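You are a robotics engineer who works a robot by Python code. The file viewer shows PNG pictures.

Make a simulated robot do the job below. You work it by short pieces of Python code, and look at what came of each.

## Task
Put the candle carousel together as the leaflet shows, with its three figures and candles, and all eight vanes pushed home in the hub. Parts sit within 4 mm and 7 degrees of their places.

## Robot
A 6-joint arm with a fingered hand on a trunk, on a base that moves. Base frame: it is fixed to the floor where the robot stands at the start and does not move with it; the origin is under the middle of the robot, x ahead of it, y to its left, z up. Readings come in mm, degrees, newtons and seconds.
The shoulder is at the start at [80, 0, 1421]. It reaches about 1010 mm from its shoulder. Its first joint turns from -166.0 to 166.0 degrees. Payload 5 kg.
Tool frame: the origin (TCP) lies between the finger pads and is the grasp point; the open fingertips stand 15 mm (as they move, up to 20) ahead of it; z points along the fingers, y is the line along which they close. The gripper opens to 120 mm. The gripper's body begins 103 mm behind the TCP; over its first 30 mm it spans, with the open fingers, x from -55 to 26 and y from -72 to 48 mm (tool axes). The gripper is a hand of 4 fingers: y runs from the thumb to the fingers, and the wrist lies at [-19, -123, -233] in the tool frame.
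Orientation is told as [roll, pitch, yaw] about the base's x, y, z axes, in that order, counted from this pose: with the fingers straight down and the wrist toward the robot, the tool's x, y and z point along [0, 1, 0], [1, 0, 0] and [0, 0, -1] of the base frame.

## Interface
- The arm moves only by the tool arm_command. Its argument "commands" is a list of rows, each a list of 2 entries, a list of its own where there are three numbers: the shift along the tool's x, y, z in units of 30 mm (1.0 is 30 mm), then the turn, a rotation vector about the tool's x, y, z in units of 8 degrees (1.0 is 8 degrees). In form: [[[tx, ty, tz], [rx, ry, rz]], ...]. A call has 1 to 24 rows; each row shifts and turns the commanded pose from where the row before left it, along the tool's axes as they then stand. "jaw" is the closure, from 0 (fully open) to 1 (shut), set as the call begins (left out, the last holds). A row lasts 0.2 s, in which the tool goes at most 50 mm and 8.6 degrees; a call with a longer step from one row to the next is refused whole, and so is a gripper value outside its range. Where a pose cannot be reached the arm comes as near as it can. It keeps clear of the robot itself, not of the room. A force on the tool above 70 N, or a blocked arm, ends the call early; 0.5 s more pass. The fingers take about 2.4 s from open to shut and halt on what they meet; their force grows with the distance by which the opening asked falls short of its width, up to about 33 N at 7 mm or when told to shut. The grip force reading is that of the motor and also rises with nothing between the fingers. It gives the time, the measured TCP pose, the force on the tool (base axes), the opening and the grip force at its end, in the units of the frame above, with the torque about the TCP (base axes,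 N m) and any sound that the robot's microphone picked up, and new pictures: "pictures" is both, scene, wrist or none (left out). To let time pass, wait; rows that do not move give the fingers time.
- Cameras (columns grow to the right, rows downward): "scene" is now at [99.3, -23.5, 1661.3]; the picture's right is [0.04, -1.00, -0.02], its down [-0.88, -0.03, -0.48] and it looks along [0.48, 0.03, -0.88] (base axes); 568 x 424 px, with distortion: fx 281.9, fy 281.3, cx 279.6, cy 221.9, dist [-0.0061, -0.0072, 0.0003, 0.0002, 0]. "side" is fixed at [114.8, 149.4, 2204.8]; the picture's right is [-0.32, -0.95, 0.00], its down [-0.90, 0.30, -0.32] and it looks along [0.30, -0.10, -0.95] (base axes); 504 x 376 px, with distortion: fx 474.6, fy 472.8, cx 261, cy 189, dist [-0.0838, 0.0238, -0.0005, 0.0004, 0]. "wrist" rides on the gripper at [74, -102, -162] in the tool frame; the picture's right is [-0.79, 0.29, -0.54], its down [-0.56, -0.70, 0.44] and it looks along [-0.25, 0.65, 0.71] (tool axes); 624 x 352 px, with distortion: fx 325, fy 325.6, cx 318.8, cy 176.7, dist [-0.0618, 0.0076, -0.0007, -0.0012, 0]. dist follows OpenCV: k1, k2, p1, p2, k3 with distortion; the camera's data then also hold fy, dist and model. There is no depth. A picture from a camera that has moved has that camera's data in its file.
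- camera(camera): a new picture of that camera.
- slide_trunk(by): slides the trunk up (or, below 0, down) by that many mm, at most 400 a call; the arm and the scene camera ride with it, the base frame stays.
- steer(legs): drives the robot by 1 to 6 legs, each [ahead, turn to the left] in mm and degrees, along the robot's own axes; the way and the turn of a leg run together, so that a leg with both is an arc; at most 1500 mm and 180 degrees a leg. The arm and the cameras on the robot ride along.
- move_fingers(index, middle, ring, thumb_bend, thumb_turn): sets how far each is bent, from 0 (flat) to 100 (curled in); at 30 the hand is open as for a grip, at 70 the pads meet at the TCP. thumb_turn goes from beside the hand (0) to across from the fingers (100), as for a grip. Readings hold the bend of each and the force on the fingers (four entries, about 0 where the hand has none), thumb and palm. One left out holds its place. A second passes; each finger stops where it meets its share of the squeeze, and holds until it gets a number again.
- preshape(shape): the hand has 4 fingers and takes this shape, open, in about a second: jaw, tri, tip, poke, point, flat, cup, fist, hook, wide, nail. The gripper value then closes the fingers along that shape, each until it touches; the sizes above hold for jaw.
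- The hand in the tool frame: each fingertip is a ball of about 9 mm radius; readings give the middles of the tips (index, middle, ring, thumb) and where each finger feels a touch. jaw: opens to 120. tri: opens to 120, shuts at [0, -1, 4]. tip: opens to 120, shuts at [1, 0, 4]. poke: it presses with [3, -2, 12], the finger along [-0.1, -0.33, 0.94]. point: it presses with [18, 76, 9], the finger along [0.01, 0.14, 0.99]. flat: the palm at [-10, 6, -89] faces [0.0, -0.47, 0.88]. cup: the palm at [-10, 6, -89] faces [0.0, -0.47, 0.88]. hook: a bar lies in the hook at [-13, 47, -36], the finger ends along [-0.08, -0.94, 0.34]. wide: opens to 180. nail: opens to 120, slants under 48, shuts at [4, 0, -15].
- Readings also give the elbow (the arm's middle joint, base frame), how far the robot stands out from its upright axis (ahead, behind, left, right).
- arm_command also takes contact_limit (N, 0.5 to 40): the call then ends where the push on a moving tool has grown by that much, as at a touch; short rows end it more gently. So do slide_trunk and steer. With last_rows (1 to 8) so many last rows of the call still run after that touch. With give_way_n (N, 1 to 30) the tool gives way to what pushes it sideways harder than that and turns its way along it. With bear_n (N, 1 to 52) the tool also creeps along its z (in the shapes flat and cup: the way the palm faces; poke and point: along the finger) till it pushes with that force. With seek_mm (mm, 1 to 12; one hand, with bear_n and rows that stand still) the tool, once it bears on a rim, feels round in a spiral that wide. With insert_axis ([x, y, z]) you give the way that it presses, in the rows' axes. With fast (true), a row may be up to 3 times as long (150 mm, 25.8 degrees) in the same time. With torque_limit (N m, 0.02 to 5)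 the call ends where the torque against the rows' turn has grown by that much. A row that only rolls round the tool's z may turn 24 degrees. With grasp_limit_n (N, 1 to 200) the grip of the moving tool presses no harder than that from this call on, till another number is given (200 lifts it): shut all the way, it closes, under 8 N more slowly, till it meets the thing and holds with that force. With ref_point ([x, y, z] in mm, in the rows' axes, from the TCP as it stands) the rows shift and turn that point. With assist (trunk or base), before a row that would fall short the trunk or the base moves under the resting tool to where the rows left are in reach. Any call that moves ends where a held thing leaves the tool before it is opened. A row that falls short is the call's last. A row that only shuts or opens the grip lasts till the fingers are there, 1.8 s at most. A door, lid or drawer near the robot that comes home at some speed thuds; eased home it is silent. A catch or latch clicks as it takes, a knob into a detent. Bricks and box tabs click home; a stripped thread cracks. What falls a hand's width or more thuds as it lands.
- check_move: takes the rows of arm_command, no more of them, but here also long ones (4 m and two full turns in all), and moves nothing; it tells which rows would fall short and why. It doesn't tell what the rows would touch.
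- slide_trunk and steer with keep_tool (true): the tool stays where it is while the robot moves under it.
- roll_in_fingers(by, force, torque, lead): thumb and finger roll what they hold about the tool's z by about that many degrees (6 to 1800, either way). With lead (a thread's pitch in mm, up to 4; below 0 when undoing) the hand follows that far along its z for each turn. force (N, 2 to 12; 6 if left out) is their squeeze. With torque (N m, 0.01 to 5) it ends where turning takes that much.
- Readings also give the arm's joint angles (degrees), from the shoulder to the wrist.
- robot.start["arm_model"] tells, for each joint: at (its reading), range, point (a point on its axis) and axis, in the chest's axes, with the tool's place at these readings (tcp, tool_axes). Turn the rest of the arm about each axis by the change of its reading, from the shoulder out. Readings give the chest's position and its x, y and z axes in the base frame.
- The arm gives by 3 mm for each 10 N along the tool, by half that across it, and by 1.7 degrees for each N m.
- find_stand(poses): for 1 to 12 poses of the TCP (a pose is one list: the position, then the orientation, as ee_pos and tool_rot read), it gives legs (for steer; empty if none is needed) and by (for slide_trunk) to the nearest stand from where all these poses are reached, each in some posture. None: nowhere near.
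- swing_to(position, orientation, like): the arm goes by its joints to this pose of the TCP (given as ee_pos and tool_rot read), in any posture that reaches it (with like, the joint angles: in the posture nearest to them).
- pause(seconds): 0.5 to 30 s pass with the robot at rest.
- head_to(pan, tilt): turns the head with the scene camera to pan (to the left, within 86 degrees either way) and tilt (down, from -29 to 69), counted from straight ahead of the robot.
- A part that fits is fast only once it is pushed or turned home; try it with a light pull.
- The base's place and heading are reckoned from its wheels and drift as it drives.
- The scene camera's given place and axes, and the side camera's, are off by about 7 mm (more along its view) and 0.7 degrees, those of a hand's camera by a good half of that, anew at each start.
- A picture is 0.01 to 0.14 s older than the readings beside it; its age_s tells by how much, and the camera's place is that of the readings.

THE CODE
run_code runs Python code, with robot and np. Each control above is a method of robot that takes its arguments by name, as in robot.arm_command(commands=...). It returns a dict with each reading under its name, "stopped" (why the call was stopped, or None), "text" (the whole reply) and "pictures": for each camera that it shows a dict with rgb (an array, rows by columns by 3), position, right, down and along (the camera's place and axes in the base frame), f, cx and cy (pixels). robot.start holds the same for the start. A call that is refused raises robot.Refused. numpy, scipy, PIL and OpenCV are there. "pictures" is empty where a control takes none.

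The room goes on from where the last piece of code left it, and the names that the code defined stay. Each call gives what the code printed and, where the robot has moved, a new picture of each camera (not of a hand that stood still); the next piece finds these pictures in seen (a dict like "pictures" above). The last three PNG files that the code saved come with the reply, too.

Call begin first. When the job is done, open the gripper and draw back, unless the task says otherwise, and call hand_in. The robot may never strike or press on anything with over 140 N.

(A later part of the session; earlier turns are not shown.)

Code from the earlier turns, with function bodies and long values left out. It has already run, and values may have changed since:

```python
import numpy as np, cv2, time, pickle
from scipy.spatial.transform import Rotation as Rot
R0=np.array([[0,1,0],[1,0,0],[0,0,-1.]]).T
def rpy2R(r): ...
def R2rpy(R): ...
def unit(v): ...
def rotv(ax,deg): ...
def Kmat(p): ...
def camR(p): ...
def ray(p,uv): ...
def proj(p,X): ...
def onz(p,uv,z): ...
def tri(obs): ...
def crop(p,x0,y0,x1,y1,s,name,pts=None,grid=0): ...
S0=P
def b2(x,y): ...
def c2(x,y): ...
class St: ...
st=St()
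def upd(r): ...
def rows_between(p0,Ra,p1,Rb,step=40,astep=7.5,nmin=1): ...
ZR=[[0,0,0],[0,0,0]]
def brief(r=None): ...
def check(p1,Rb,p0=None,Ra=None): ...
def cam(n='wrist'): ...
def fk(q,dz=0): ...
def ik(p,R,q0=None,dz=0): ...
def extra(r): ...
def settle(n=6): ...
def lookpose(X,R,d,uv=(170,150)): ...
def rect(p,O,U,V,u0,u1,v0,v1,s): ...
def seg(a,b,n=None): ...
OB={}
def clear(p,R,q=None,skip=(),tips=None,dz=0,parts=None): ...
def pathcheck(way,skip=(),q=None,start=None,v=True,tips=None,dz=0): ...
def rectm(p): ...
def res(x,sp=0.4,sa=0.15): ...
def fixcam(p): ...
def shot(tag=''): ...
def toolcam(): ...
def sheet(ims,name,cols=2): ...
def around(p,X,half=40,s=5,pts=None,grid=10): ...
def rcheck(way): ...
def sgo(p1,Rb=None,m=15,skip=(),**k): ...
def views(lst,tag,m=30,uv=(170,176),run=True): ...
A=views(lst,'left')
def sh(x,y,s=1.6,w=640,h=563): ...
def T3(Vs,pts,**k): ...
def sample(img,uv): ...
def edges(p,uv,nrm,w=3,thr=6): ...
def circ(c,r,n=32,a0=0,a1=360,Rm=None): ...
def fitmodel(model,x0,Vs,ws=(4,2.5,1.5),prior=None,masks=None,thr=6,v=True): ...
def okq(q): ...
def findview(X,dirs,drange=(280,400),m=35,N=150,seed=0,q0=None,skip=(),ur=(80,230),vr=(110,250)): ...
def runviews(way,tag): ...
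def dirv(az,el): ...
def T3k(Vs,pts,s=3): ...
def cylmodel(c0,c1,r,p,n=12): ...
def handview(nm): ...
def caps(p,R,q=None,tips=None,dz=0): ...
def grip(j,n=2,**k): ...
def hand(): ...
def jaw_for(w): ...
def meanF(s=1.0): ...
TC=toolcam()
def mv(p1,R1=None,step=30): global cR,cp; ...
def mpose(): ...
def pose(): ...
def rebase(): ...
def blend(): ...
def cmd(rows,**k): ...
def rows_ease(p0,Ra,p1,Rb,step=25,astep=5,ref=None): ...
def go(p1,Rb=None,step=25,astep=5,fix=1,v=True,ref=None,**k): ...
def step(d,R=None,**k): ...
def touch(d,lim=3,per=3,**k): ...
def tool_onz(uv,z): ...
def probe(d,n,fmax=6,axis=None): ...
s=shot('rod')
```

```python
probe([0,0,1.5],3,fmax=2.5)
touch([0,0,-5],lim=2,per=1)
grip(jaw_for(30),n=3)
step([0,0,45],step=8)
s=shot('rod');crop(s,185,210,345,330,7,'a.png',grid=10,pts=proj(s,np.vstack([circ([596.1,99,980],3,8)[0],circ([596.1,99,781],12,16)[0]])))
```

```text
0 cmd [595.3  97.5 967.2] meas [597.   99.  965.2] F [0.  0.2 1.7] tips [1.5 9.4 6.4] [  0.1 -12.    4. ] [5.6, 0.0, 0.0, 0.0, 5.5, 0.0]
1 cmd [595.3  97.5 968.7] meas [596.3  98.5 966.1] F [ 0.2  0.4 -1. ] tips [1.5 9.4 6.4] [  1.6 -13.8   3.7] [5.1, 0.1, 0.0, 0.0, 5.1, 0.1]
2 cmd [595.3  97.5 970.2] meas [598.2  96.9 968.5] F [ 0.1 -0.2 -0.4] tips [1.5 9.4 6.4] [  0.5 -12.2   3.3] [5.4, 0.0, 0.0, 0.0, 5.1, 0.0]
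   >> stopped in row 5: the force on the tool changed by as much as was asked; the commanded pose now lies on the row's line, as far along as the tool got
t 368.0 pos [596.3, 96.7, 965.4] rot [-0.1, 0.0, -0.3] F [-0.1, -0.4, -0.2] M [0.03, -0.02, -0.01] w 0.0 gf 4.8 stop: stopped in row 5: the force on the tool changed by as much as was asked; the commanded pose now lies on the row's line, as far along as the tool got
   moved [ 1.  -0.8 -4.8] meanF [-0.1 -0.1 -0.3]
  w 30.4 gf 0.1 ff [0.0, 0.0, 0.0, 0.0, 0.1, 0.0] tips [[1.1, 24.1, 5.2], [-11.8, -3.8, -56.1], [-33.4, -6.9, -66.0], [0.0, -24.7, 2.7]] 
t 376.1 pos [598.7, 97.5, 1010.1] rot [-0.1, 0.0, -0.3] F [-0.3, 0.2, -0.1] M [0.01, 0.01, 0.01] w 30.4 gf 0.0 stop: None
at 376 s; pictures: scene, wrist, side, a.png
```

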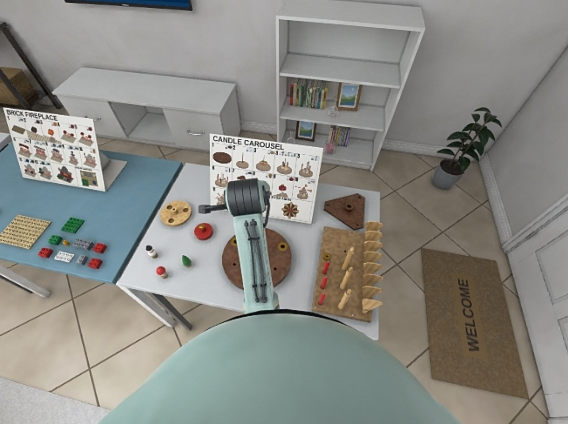

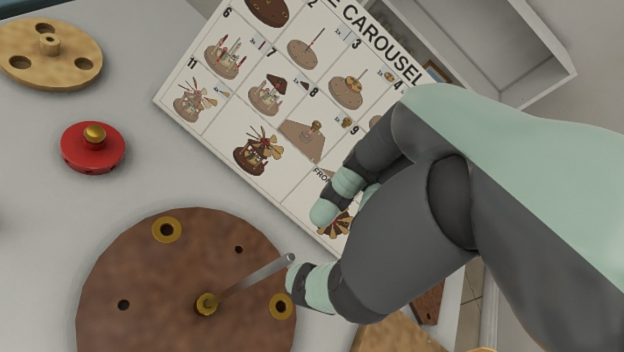

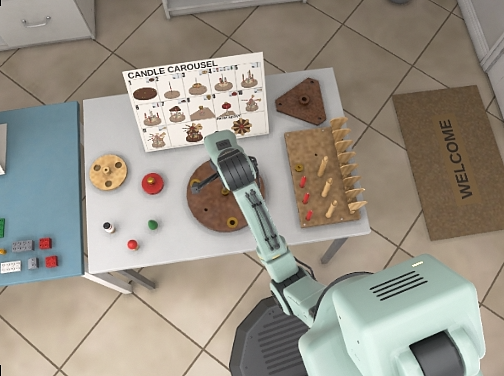

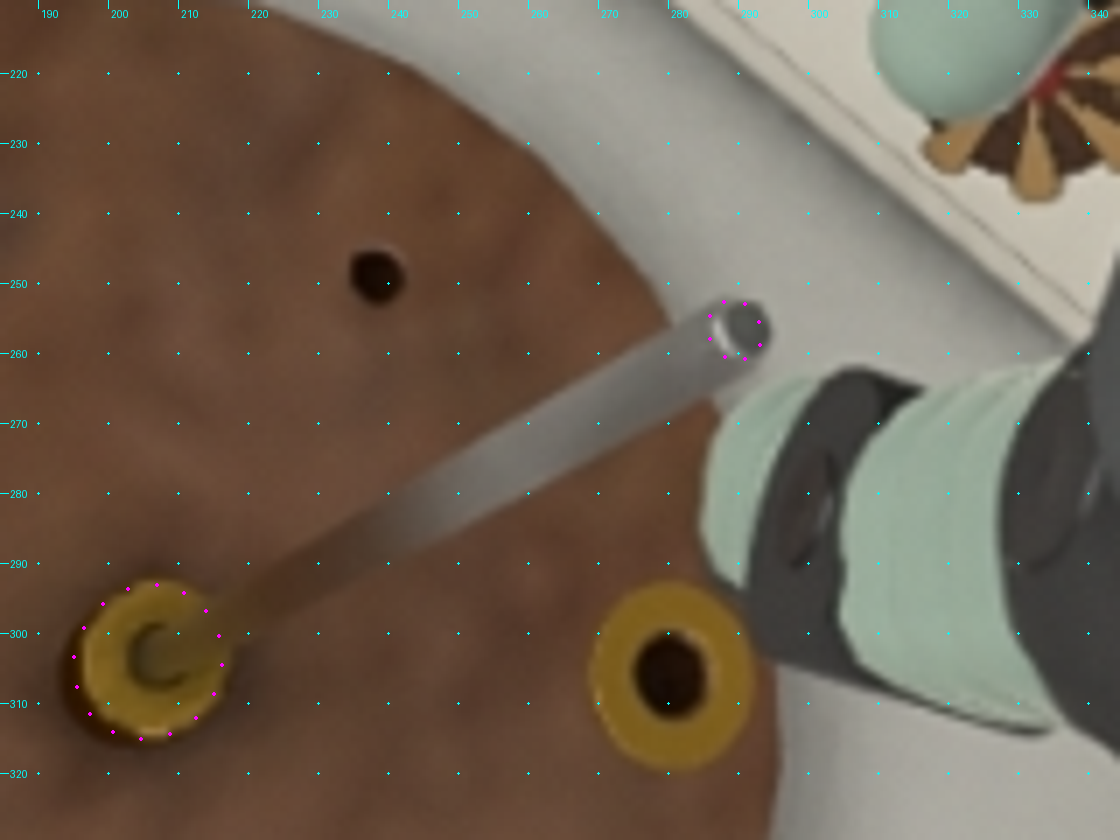

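```python
np.set_printoptions(precision=2)
BC=np.array([596.2,98.9])
OB['rod']=seg([*BC,760],[*BC,983])
OB['base']=np.vstack([circ([*BC,765],r,60)[0] for r in (40,70,100,125)])
def discmodel(x,p):
    cx,cy,zt,R,zb,rb,a,rh,ro=x
    M=[circ([cx,cy,zt],R,40),circ([cx,cy,zb],rb,16)]+[circ([cx+ro*np.cos(np.radians(a+k*120)),cy+ro*np.sin(np.radians(a+k*120)),zt],rh,16) for k in range(3)]
    return np.vstack([m[0] for m in M]),np.vstack([m[1] for m in M])
xd=fitmodel(discmodel,[790.3,446.5,754.7,63,776.3,10.5,49.5,12,41],A,ws=(3,2,1.5))
sheet([around(p,[790,446,760],70,4.5,pts=discmodel(xd,p)[0]) for p in A[2:]],'a.png')
def Rt(yaw,tilt=0,pitch=0): return rotv([0,0,1],yaw)@rotv([0,1,0],pitch)@rotv([1,0,0],tilt)@R0
print(Rt(0,35))
for dz in (-150,-200,-250):
  for yaw in (-40,-20,0):
    R=Rt(yaw,35);q,e=ik(np.array([790,446,770.]),R,[-30,30,0,60,0,-60,0],dz);q2,e2=ik(np.array([596,99,1015.]),Rt(yaw+5,35),[0,20,0,100,0,-60,0],dz);q3,e3=ik(np.array([596,99,808.]),Rt(yaw+5,35),q2,dz)
    print(dz,yaw,q,round(e),fk(q,dz)[2][3],'|',q2,round(e2),'|',q3,round(e3),fk(q3,dz)[2][3])
```

```text
fit [791.76 445.87 753.77  61.86 775.66  10.79  49.43  11.35  41.14] med [0.33, 0.19, 0.49, 0.22, 0.19, 0.26]
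[[ 0.    1.    0.  ]
 [ 0.82  0.    0.57]
 [ 0.57  0.   -0.82]]
-150 -40 [-38.96  45.23   0.    41.83 -39.42 -52.99 105.58] 0 [ 337.87  198.3  1008.26] | [  -8.59   17.88    0.    141.18   -5.14 -109.47   51.66] 0 | [ -8.52  -4.74   0.   123.57  -5.12 -69.39  55.13] 0 [ 95.35   0.19 860.78]
-150 -20 [-33.2   40.77   0.    50.37 -17.7  -44.    72.57] 0 [338.65 161.03 984.38] | [   2.14   20.08    0.    136.81   19.28 -108.84   39.22] 0 | [  2.15  -1.18   0.   119.86  19.13 -72.62  26.85] 0 [120.77  -1.71 861.63]
-150 0 [-27.29  43.63   0.    45.05  11.47 -40.09  33.71] 0 [366.34 141.03 999.18] | [   8.68   24.63    0.    127.61   38.87 -110.46   26.21] 0 | [  8.65   5.87   0.   111.67  36.35 -82.64   5.12] 0 [169.75 -12.64 867.96]
-200 -40 [-38.98  44.14   0.    52.34 -35.67 -60.49  98.75] 0 [333.84 195.28 952.33] | [  -8.5    23.83    0.    143.16   -5.15 -115.     51.05] 10 | [ -8.54  -1.31   0.   129.35  -4.9  -78.56  54.31] 0 [119.49   3.81 811.57]
-200 -20 [-33.22  40.5    0.    59.25 -15.51 -52.26  69.3 ] 0 [337.46 160.41 933.01] | [   2.53   26.54    0.    138.35   21.13 -115.     42.29] 6 | [  2.15   2.12   0.   125.49  18.45 -81.07  29.8 ] 0 [144.17  -2.58 813.82]
-200 0 [-27.31  42.88   0.    54.86   9.74 -49.    36.12] 0 [363.12 139.52 945.2 ] | [   9.01   30.53    0.    128.91   41.5  -115.     31.33] 4 | [  8.66   8.87   0.   117.06  36.01 -89.42  10.07] 0 [190.41 -15.79 822.49]
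-250 -40 [-39.01  44.76   0.    59.56 -33.49 -66.96  93.82] 0 [335.96 197.17 905.66] | [  -8.3    27.29    0.    145.02   -4.71 -115.     51.  ] 31 | [ -8.55   3.41   0.   134.24  -4.82 -88.14  53.51] 0 [152.67   8.8  765.06]
-250 -20 [-33.25  41.54   0.    65.75 -14.22 -59.56  66.99] 0 [341.71 163.32 888.35] | [   4.18   30.42    0.    139.45   25.2  -115.     45.06] 25 | [  2.15   6.61   0.   130.2   18.22 -89.8   32.7 ] 0 [175.74  -3.77 768.96]
-250 0 [-27.33  43.66   0.    61.79   8.78 -56.6   37.7 ] 0 [366.37 141.31 899.35] | [  10.39   34.84    0.    129.5    45.91 -115.     35.6 ] 20 | [  8.66  12.88   0.   121.5   36.26 -96.25  15.06] 0 [217.63 -19.94 780.26]
at 376 s; pictures: a.png
```

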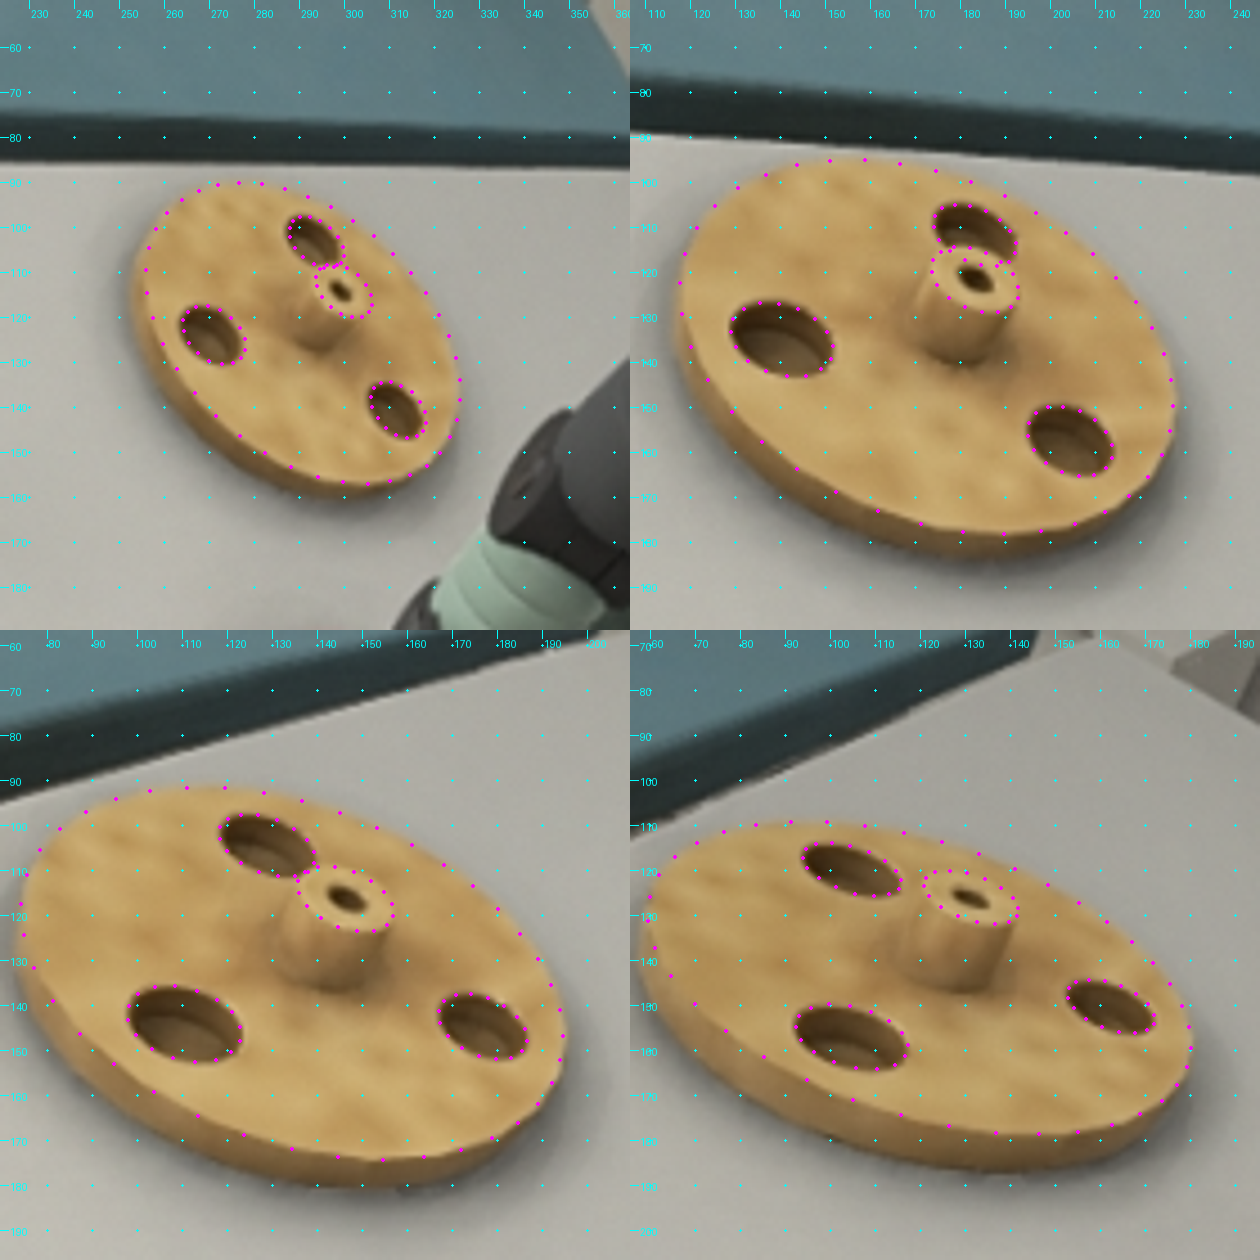

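```python
OB['figs']=np.vstack([seg([x,y,745],[x,y,815]) for x,y in((596,480),(519,422),(566,348))]+[circ([x,y,z],12,8)[0] for x,y in((596,480),(519,422),(566,348)) for z in(770,795)])
OB['hub']=np.vstack([circ([705.5,315.4,762],34,20)[0],circ([705.5,315.4,790],10,6)[0]])
step([0,0,25],fix=0)
sgo([620,220,1020],Rt(-10,5),fix=0)
sgo([680,380,920],Rt(-20,35),fix=0,m=15)
def trunk(by):
    r=upd(robot.slide_trunk(by=by,keep_tool=True));extra(r);settle();rebase();brief();print(st.r['chest position'],st.r['joint angles'])
trunk(-140)
grip(jaw_for(44))
Rd=Rt(-20,35)
PIN=np.array([1.0,-0.6,4.6])
DC=np.array([791.5,446.0])
pg=np.r_[DC,768]-Rd@PIN
pathcheck([(pg+[0,0,45],Rd),(pg,Rd)])
```

```text
t 378.2 pos [595.9, 96.8, 1036.6] rot [-0.1, 0.0, -0.3] F [0.3, -0.5, -0.1] M [0.03, -0.01, 0.0] w 30.4 gf 0.1 stop: None
t 381.5 pos [619.7, 220.9, 1020.8] rot [5.3, 0.1, -9.8] F [-0.1, 0.2, -1.2] M [-0.03, 0.01, -0.05] w 30.4 gf 0.1 stop: None
t 385.3 pos [678.9, 378.6, 921.8] rot [35.2, 0.2, -19.7] F [0.1, -0.2, 0.9] M [0.01, 0.01, 0.02] w 30.4 gf 0.0 stop: None
t 389.1 pos [678.9, 380.2, 922.3] rot [35.2, 0.2, -19.7] F [-0.1, 0.1, 0.0] M [-0.02, 0.0, -0.01] w 30.4 gf 0.0 stop: None
[13.5, -1.5, 1286.2] [-33.6, 25.6, 0.0, 101.0, -12.4, -78.3, 62.4]
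  w 40.2 gf 0.1 ff [0.0, 0.0, 0.1, 0.0, 0.0, 0.1] tips [[-0.5, 31.4, 4.7], [-11.8, -3.8, -56.1], [-33.4, -6.9, -66.0], [-1.3, -32.6, 3.0]] 
[790.88 442.55 816.19] [ 35.   0. -20.] clear (61.6, 'f0', 'table') ikerr 0.0 jump 10 [-32.94  40.43   0.    56.44 -15.88 -49.4   69.96]
[790.88 442.55 771.19] [ 35.   0. -20.] clear (16.6, 'f0', 'table') ikerr 0.0 jump 5 [-32.92  41.14   0.    47.55 -18.22 -41.58  73.29]
at 391 s; pictures: scene, wrist, side
```

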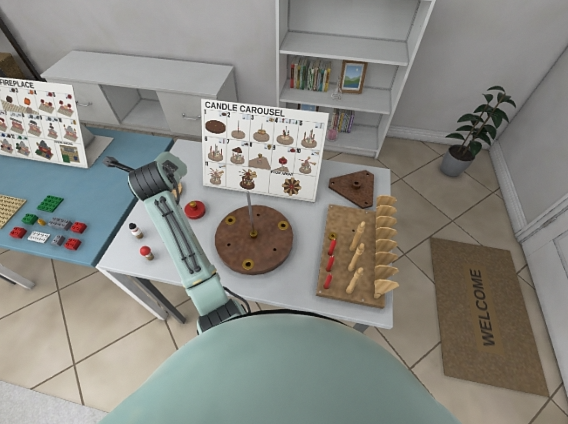

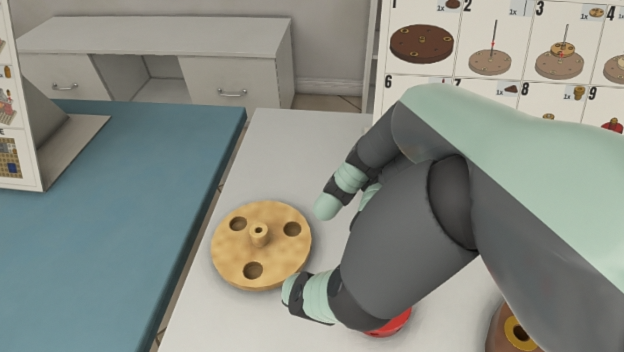

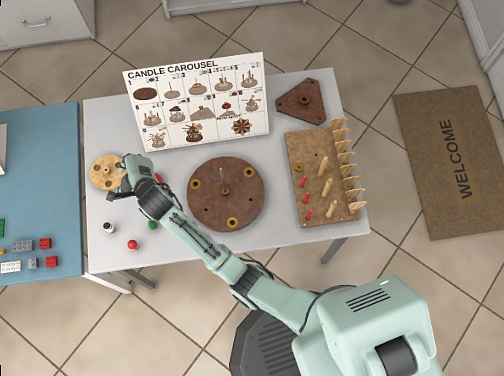

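```python
D1=[shot('disc')]
go(pg+[0,0,70],Rd);D1.append(shot('disc'))
go(pg+[0,0,32],Rd);D1.append(shot('disc'))
def handmask(p,grow=4):
    m=np.ones((352,624),np.uint8)
    cv2.fillPoly(m,[np.array([[395,80],[440,75],[624,115],[624,352],[400,352],[345,300],[335,250],[385,150]])],0)
    for nm,a,b,r in caps(np.zeros(3),np.eye(3),tips=p['tips']):
        if nm[0] in 'ft':
            for X in seg(a,b):
                d=(X-TC['position'])@TC['along'];u,v=proj(TC,X);cv2.circle(m,(int(u),int(v)),int(r*325/d+grow),0,-1)
    return m
src=open('lib7.py').read().replace("if masks is not None:\n                ok&=masks[","if p.get('tips') is not None:\n                if 'mask' not in p: p['mask']=handmask(p)\n                ok&=p['mask'][")
exec(src)
xd2=fitmodel(discmodel,xd,D1+A[3:],ws=(3,2,1.5))
for p in D1: fitmodel(lambda x,p:discmodel(np.r_[x[:2],xd2[2:]],p),xd2[:2],[p],ws=(3,2,1.5))
sheet([around(p,[790,446,760],90,5,pts=discmodel(xd2,p)[0]) for p in D1[1:]],'a.png')
```

```text
t 396.7 pos [790.8, 441.8, 841.4] rot [34.8, -0.3, -20.0] F [-0.3, 0.0, 1.1] M [-0.02, 0.0, 0.02] w 40.6 gf 0.1 stop: None
t 400.1 pos [790.9, 442.2, 802.0] rot [34.8, -0.3, -20.0] F [-0.5, -0.8, 0.5] M [-0.03, -0.02, 0.01] w 40.6 gf 0.1 stop: None
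fit [791.95 445.56 753.74  61.86 775.62  10.87  49.52  11.43  41.11] med [0.36, 0.33, None, 0.3, 0.14, 0.27]
fit [792.33 445.05] med [0.15]
fit [791.73 445.15] med [0.2]
fit [793.06 444.24] med [0.03]
at 400 s; pictures: scene, wrist, side, a.png
```

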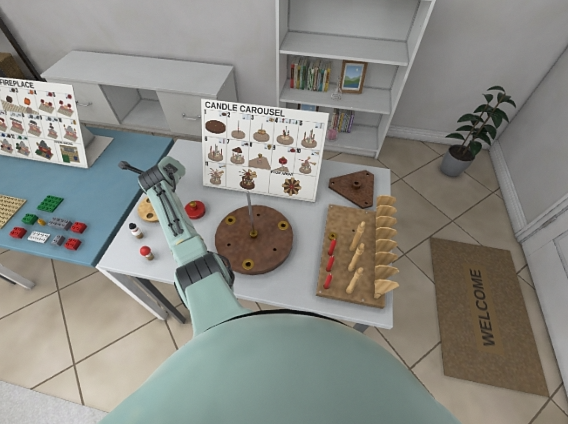

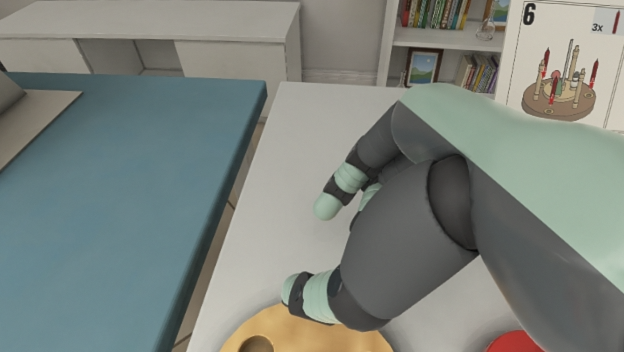

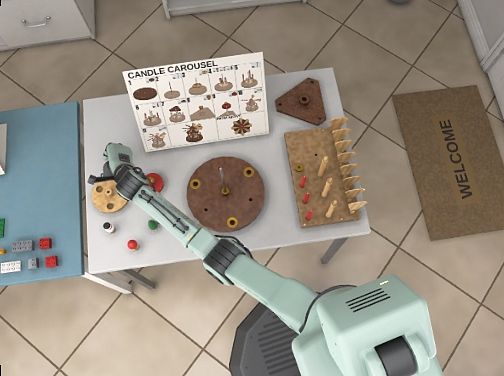

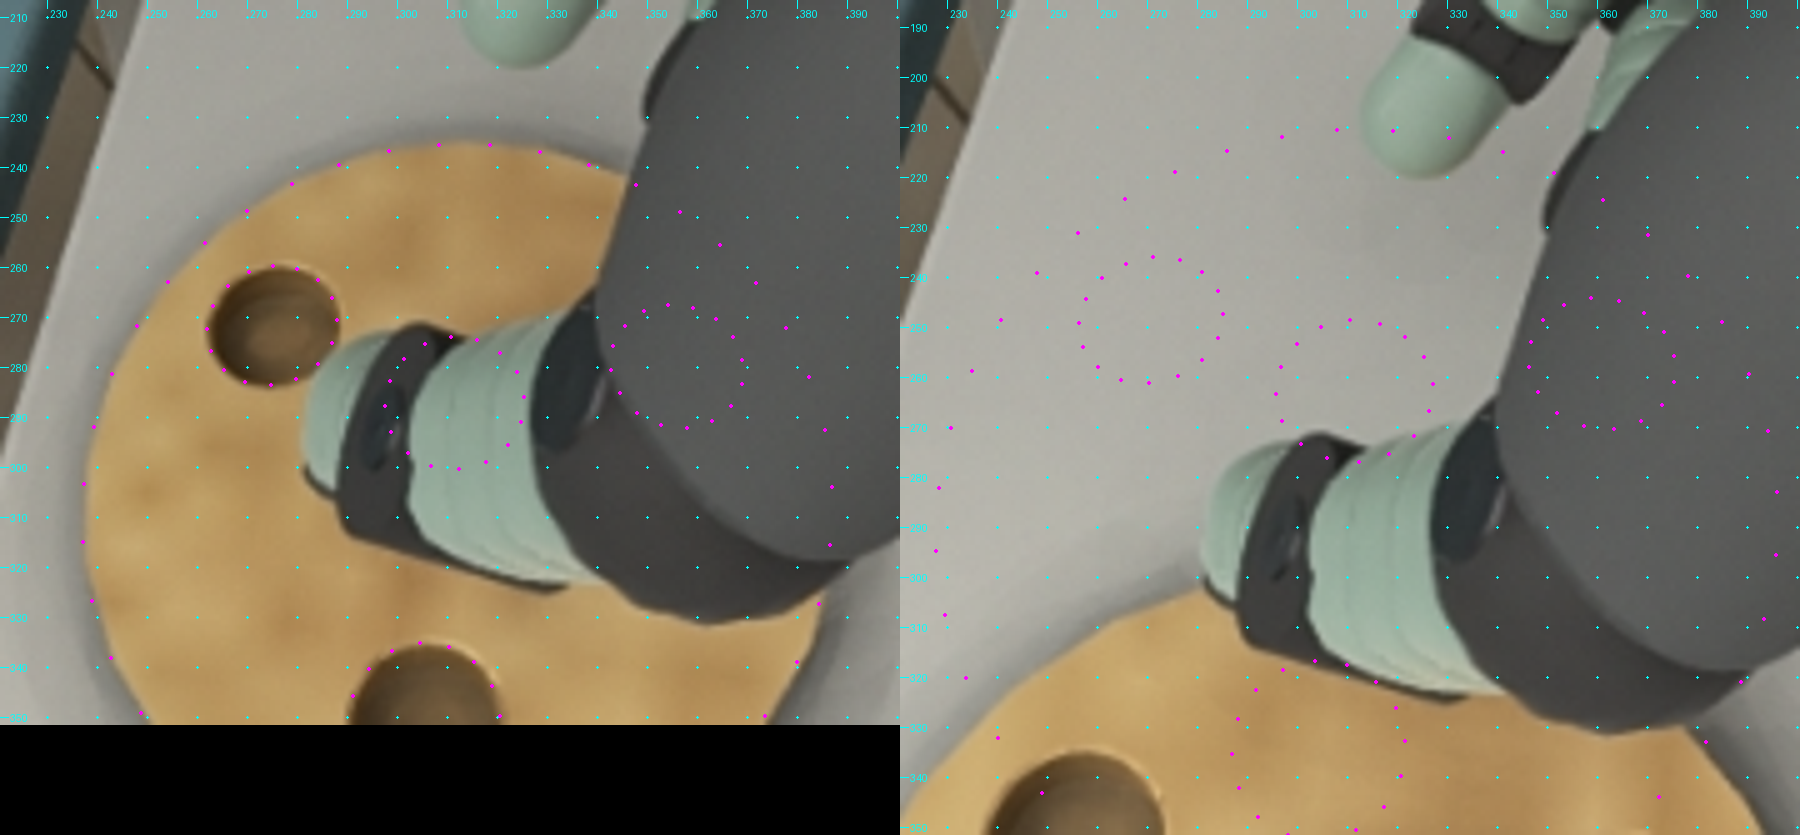

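```python
print(st.r['text'])
go(pg+[0,0,90],Rd,fix=0)
sgo([680,400,915],Rd)
D2=[shot('disc')]
sd=cam('side')
sheet([crop(S0['side'],70,130,290,270,4,None),crop(sd,70,130,290,270,4,None)],'a.png')
crop(D2[0],150,150,420,352,4,'b.png',grid=10)
```

```text
clock: 400.1
ee_pos: [790.9, 442.2, 802.0]
tool_rot: [34.8, -0.3, -20.0]
force: [-0.5, -0.8, 0.5]
mean force: [0.01, -0.13, 0.33]
moment: [-0.03, -0.02, 0.01]
gripper_width: 40.6
finger_force: 0.1
shape: tip
bend: [55.0, 93.0, 95.0, 57.0, 100.0]
finger forces: [0.0, 0.0, 0.0, 0.1, 0.0, 0.1]
fingertips: [[-0.5, 31.4, 4.7], [-11.8, -3.8, -56.1], [-33.4, -6.9, -66.0], [-1.3, -32.6, 3.0]]
joint angles: [-32.8, 40.6, 0.0, 53.6, -16.6, -46.9, 70.7]
elbow: [328.9, 161.4, 1000.9]
trunk travel left (down, up): [-560.0, 280.0]
robot x, y, heading: [0.8, 0.7, 0.1]
stands out: [845.0, 296.0, 471.0, 338.0]
chest position: [13.6, -1.4, 1286.2]
chest axes: [[1.0, 0.0, -0.0099], [0.0, 1.0, 0.0002], [0.0099, -0.0002, 1.0]]
head pan, tilt: [2.1, 55.1]
t 402.2 pos [790.1, 441.2, 860.0] rot [35.1, 0.1, -20.1] F [-0.6, -0.3, 0.2] M [-0.01, -0.03, 0.03] w 40.6 gf 0.1 stop: None
t 407.0 pos [680.7, 399.4, 915.0] rot [35.1, 0.1, -20.1] F [0.9, -0.7, 0.3] M [0.0, 0.0, 0.03] w 40.6 gf 0.1 stop: None
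at 407 s; pictures: scene, wrist, side, a.png, b.png
```

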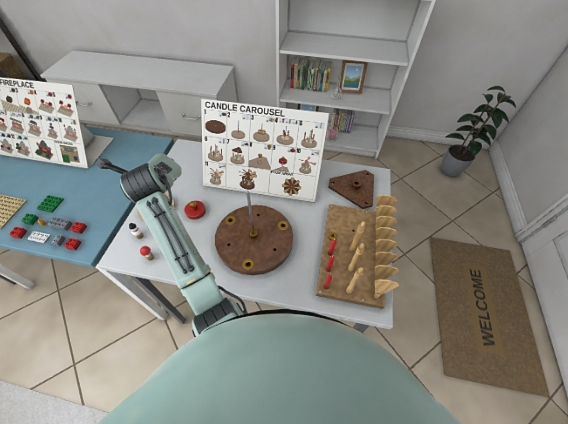

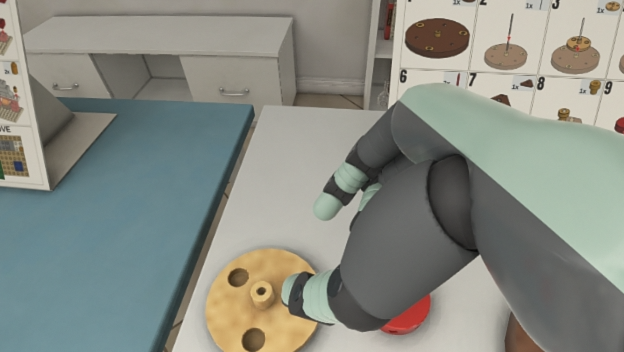

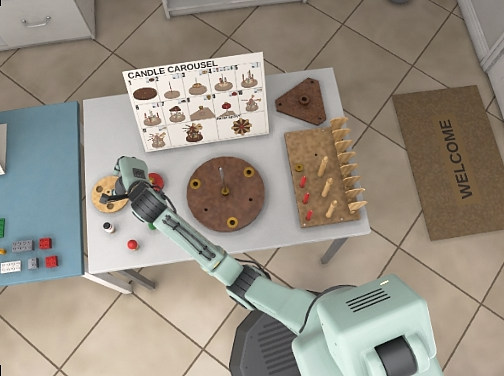

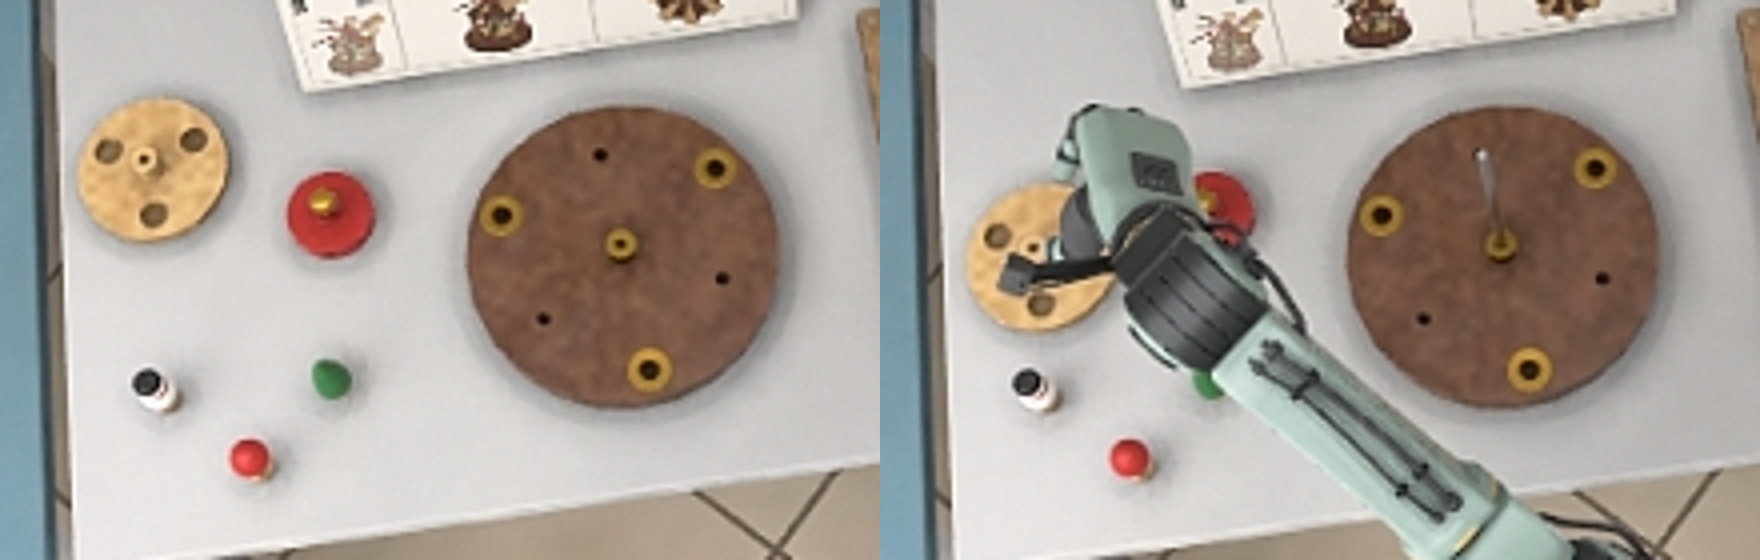

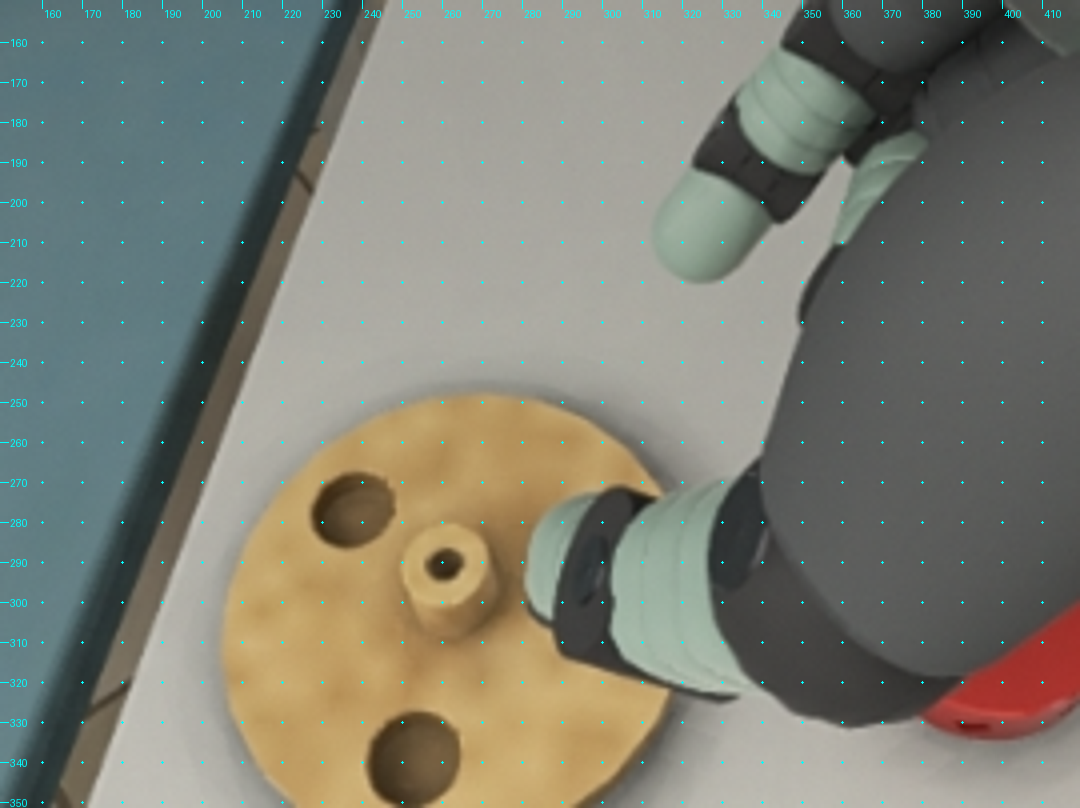

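```python
c=onz(D2[0],(260.5,290.5),775.6);print(c)
x=fitmodel(lambda x,p:discmodel(np.r_[x[:2],xd2[2:6],x[2],xd2[7:]],p),[c[0],c[1],49.5],D2,ws=(4,2,1.5))
DC=x[:2];pg=np.r_[DC,768]-Rd@PIN
pathcheck([(pg+[0,0,45],Rd),(pg,Rd)])
sgo(pg+[0,0,30],Rd);s=shot('disc')
x=fitmodel(lambda x,p:discmodel(np.r_[x[:2],xd2[2:6],x[2],xd2[7:]],p),x,[s],ws=(4,2,1.5))
around(s,[*DC,760],90,5,pts=discmodel(np.r_[x[:2],xd2[2:6],x[2],xd2[7:]],s)[0]).save('a.png')
```

```text
[714.26 454.84 775.6 ]
fit [714.2  454.54  47.17] med [0.16]
[713.58 451.09 816.19] [ 35.   0. -20.] clear (61.6, 'f0', 'table') ikerr 0.0 jump 7 [-37.82  30.29   0.    74.38 -18.47 -58.28  72.78]
[713.58 451.09 771.19] [ 35.   0. -20.] clear (16.6, 'f0', 'table') ikerr 0.0 jump 4 [-37.79  29.76   0.    67.72 -20.12 -51.48  75.65]
t 411.4 pos [712.8, 451.6, 801.6] rot [35.1, 0.1, -20.1] F [-1.0, 0.0, -0.4] M [0.02, 0.01, 0.0] w 40.6 gf 0.1 stop: None
fit [713.23 455.19  47.2 ] med [0.22]
at 411 s; pictures: scene, wrist, side, a.png
```

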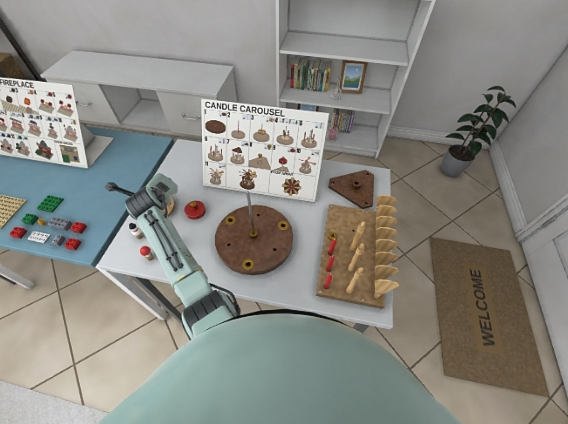

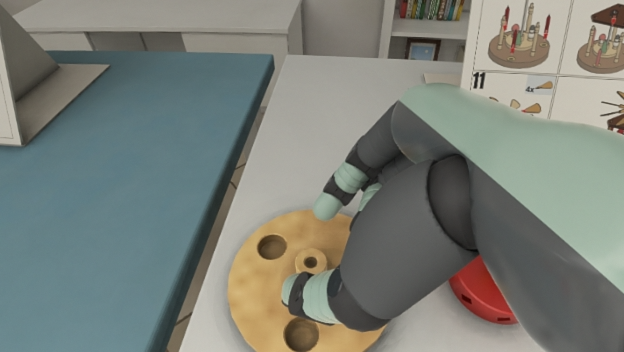

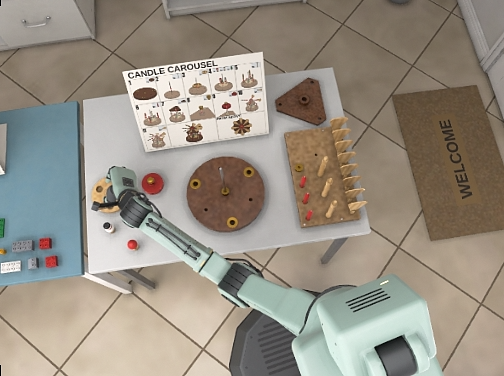

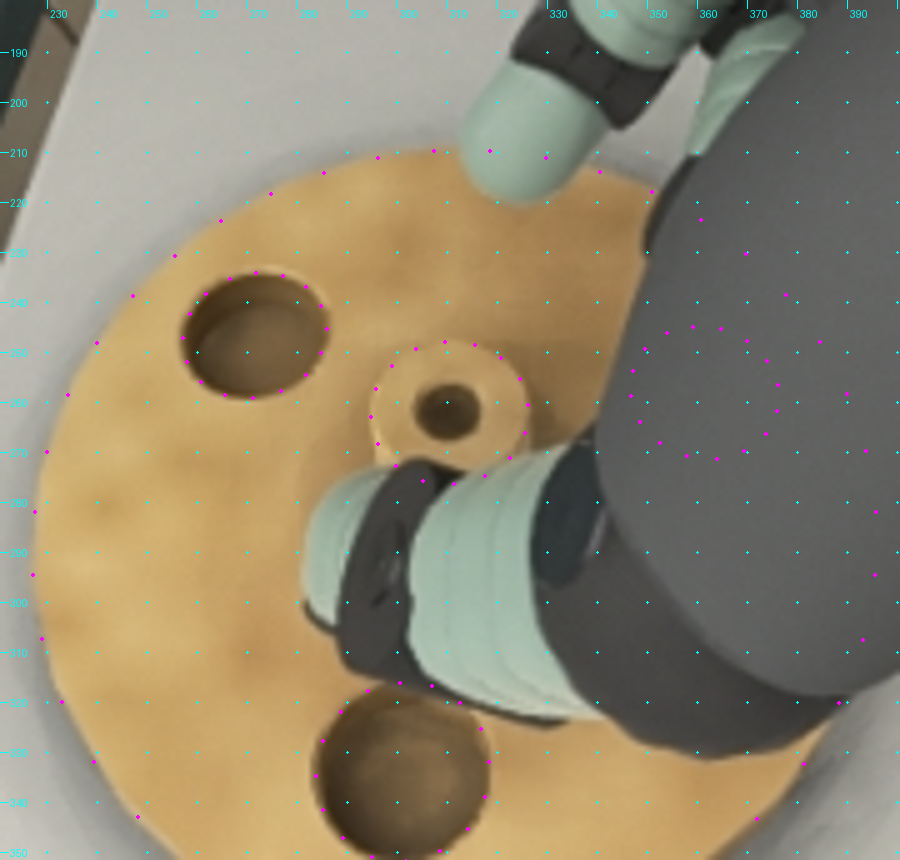

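```python
DC=np.array([713.7,454.9]);PIN=np.array([0.8,-0.6,4.4]);pg=np.r_[DC,767.5]-Rd@PIN
go(pg,Rd,step=8);s=shot('disc')
x=fitmodel(lambda x,p:discmodel(np.r_[x[:2],xd2[2:6],x[2],xd2[7:]],p),np.r_[DC,47.2],[s],ws=(4,2,1.5))
e=np.r_[x[:2],767.5]-(s['tp']+s['tR']@PIN);print('err',e)
assert np.linalg.norm(e)<3
if np.linalg.norm(e[:2])>0.8: step([e[0]*.6,e[1]*.6,0])
grip(jaw_for(28))
r=cmd([ZR],jaw=1.0,grasp_limit_n=7);hand()
for i in range(2): upd(robot.pause(seconds=1));hand()
print(meanF())
s=shot('disc');around(s,[*DC,760],100,5,pts=discmodel(np.r_[x[:2],xd2[2:6],x[2],xd2[7:]],s)[0]).save('a.png')
```

```text
t 414.8 pos [714.1, 449.5, 771.2] rot [35.1, 0.1, -20.1] F [-1.1, 0.6, 0.0] M [-0.02, -0.01, 0.01] w 40.6 gf 0.1 stop: None
fit [714.25 454.79  47.3 ] med [0.27]
err [-0.86  1.57 -0.59]
t 416.0 pos [712.7, 451.8, 770.5] rot [35.1, 0.1, -20.1] F [0.2, -0.1, 0.0] M [-0.03, 0.01, 0.02] w 40.6 gf 0.1 stop: None
  w 27.2 gf 0.0 ff [0.0, 0.0, 0.0, 0.0, 0.1, 0.0] tips [[1.3, 22.5, 4.8], [-11.2, -4.1, -54.4], [-33.1, -8.3, -65.0], [0.0, -24.1, 3.8]] 
  w 17.3 gf 7.0 ff [5.3, 0.1, 0.0, 0.0, 5.7, 0.0] tips [[1.1, 16.8, 5.6], [-11.6, -4.9, -62.7], [-32.7, -8.3, -72.7], [0.4, -18.7, 2.8]] [[2.8, 10.5, 5.5], None, None, [0.1, -11.4, 3.3]]
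  w 17.6 gf 6.6 ff [5.2, 0.0, 0.0, 0.1, 5.6, 0.0] tips [[1.1, 16.8, 5.6], [-11.2, -2.6, -69.7], [-32.3, -5.3, -79.0], [0.4, -18.7, 2.8]] [[3.0, 9.0, 6.5], None, None, [-0.2, -10.7, 3.9]]
  w 17.6 gf 7.0 ff [5.3, 0.0, 0.0, 0.0, 5.6, 0.0] tips [[1.1, 16.8, 5.6], [-11.2, -2.6, -69.7], [-32.3, -5.3, -79.0], [0.4, -18.7, 2.8]] [[3.4, 9.0, 6.2], None, None, [0.1, -10.9, 2.5]]
[-0.13 -0.01 -0.14]
at 422 s; pictures: scene, wrist, side, a.png
```

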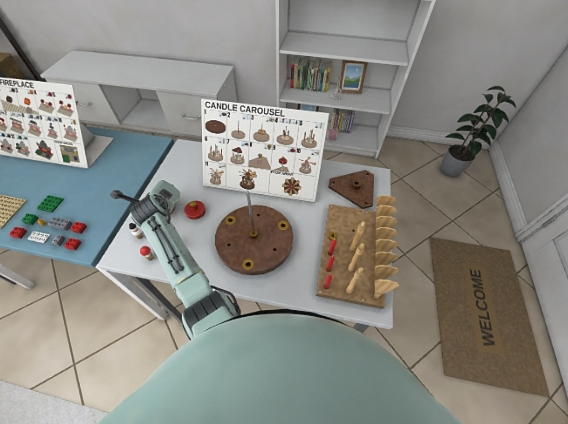

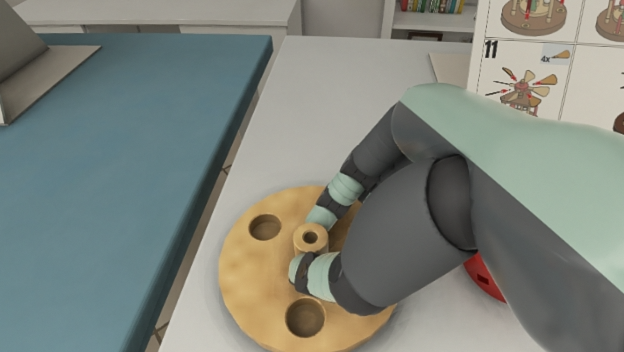

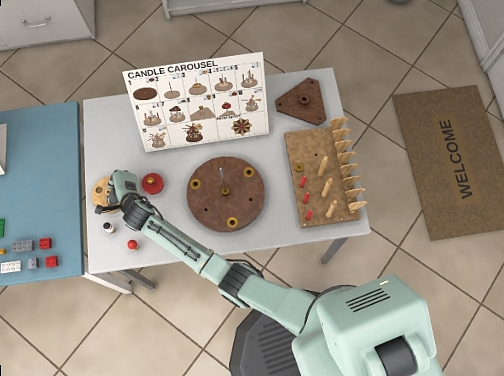

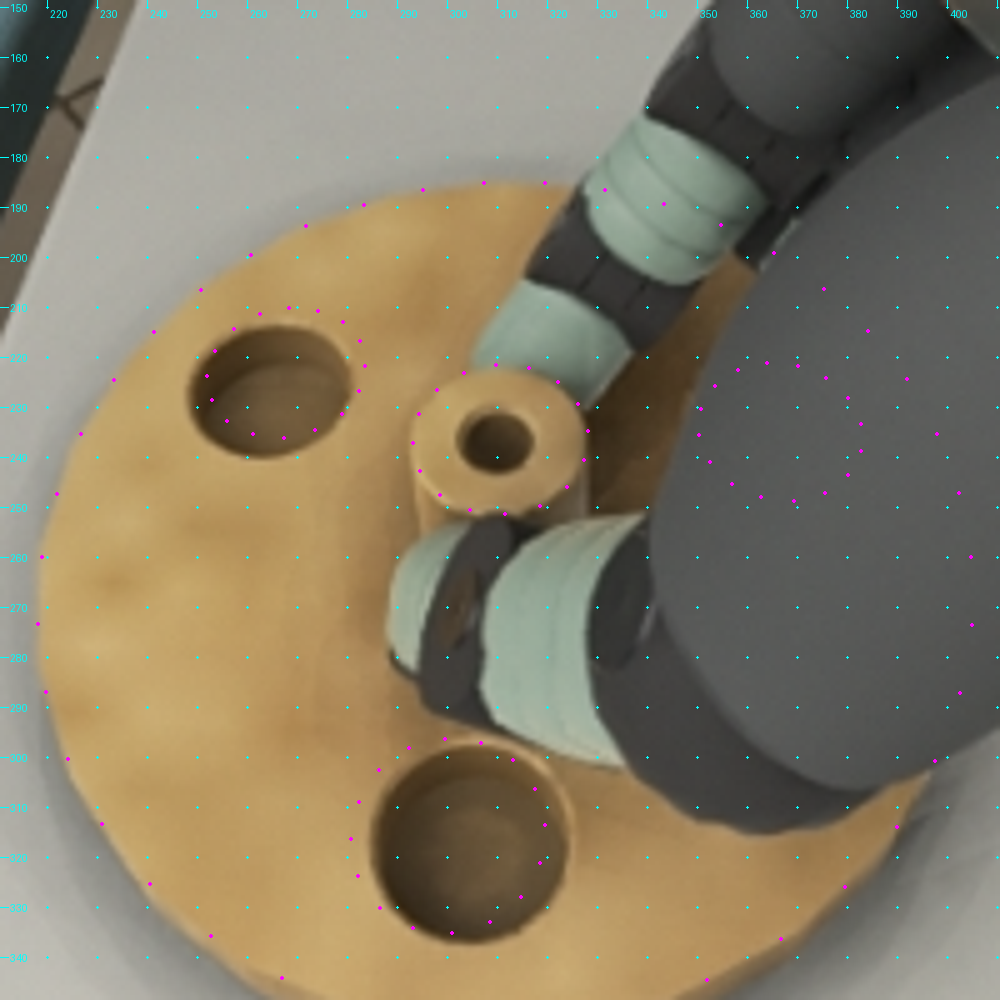

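```python
def disc6(x,p):
    # x: boss-top centre (3), tilt about x,y, hole angle
    Rm=Rot.from_rotvec(np.radians([x[3],x[4],0])).as_matrix();c=np.array(x[:3]);d=c-Rm[:,2]*21.9
    M=[circ(d,61.86,60,Rm=Rm),circ(c,10.87,20,Rm=Rm),circ(c,4.55,12,Rm=Rm)]+[circ(d+Rm@[41.1*np.cos(np.radians(x[5]+k*120)),41.1*np.sin(np.radians(x[5]+k*120)),0],11.4,20,Rm=Rm) for k in range(3)]
    return np.vstack([m[0] for m in M]),np.vstack([m[1] for m in M])
x6=fitmodel(disc6,[*DC,775.6,0,0,52],[s],ws=(4,2,1.5,1.2))
step([0,0,15],step=4);hand();print(meanF());s=shot('disc')
x6b=fitmodel(disc6,x6+[0,0,15,0,0,0],[s],ws=(7,5,3,2,1.5))
around(s,x6b[:3]-[0,0,15],100,5,pts=disc6(x6b,s)[0]).save('a.png')
```

```text
fit [713.42 455.29 775.93  -0.58  -0.17  51.45] med [0.23]
t 425.0 pos [712.6, 451.9, 784.9] rot [35.1, 0.1, -20.1] F [-0.3, 0.5, -1.8] M [0.0, -0.03, 0.03] w 17.9 gf 6.6 stop: None
  w 17.9 gf 6.6 ff [5.0, 0.0, 0.0, 0.0, 5.2, 0.0] tips [[2.1, 17.3, 4.9], [-11.2, -2.6, -69.7], [-32.3, -5.3, -79.0], [-0.1, -19.4, 3.5]] [[1.6, 9.4, 6.3], None, None, [0.7, -11.4, 3.2]]
[ 0.17 -0.17 -0.78]
fit [713.52 455.76 790.48  -1.     1.    53.33] med [0.24]
at 426 s; pictures: scene, wrist, side, a.png
```

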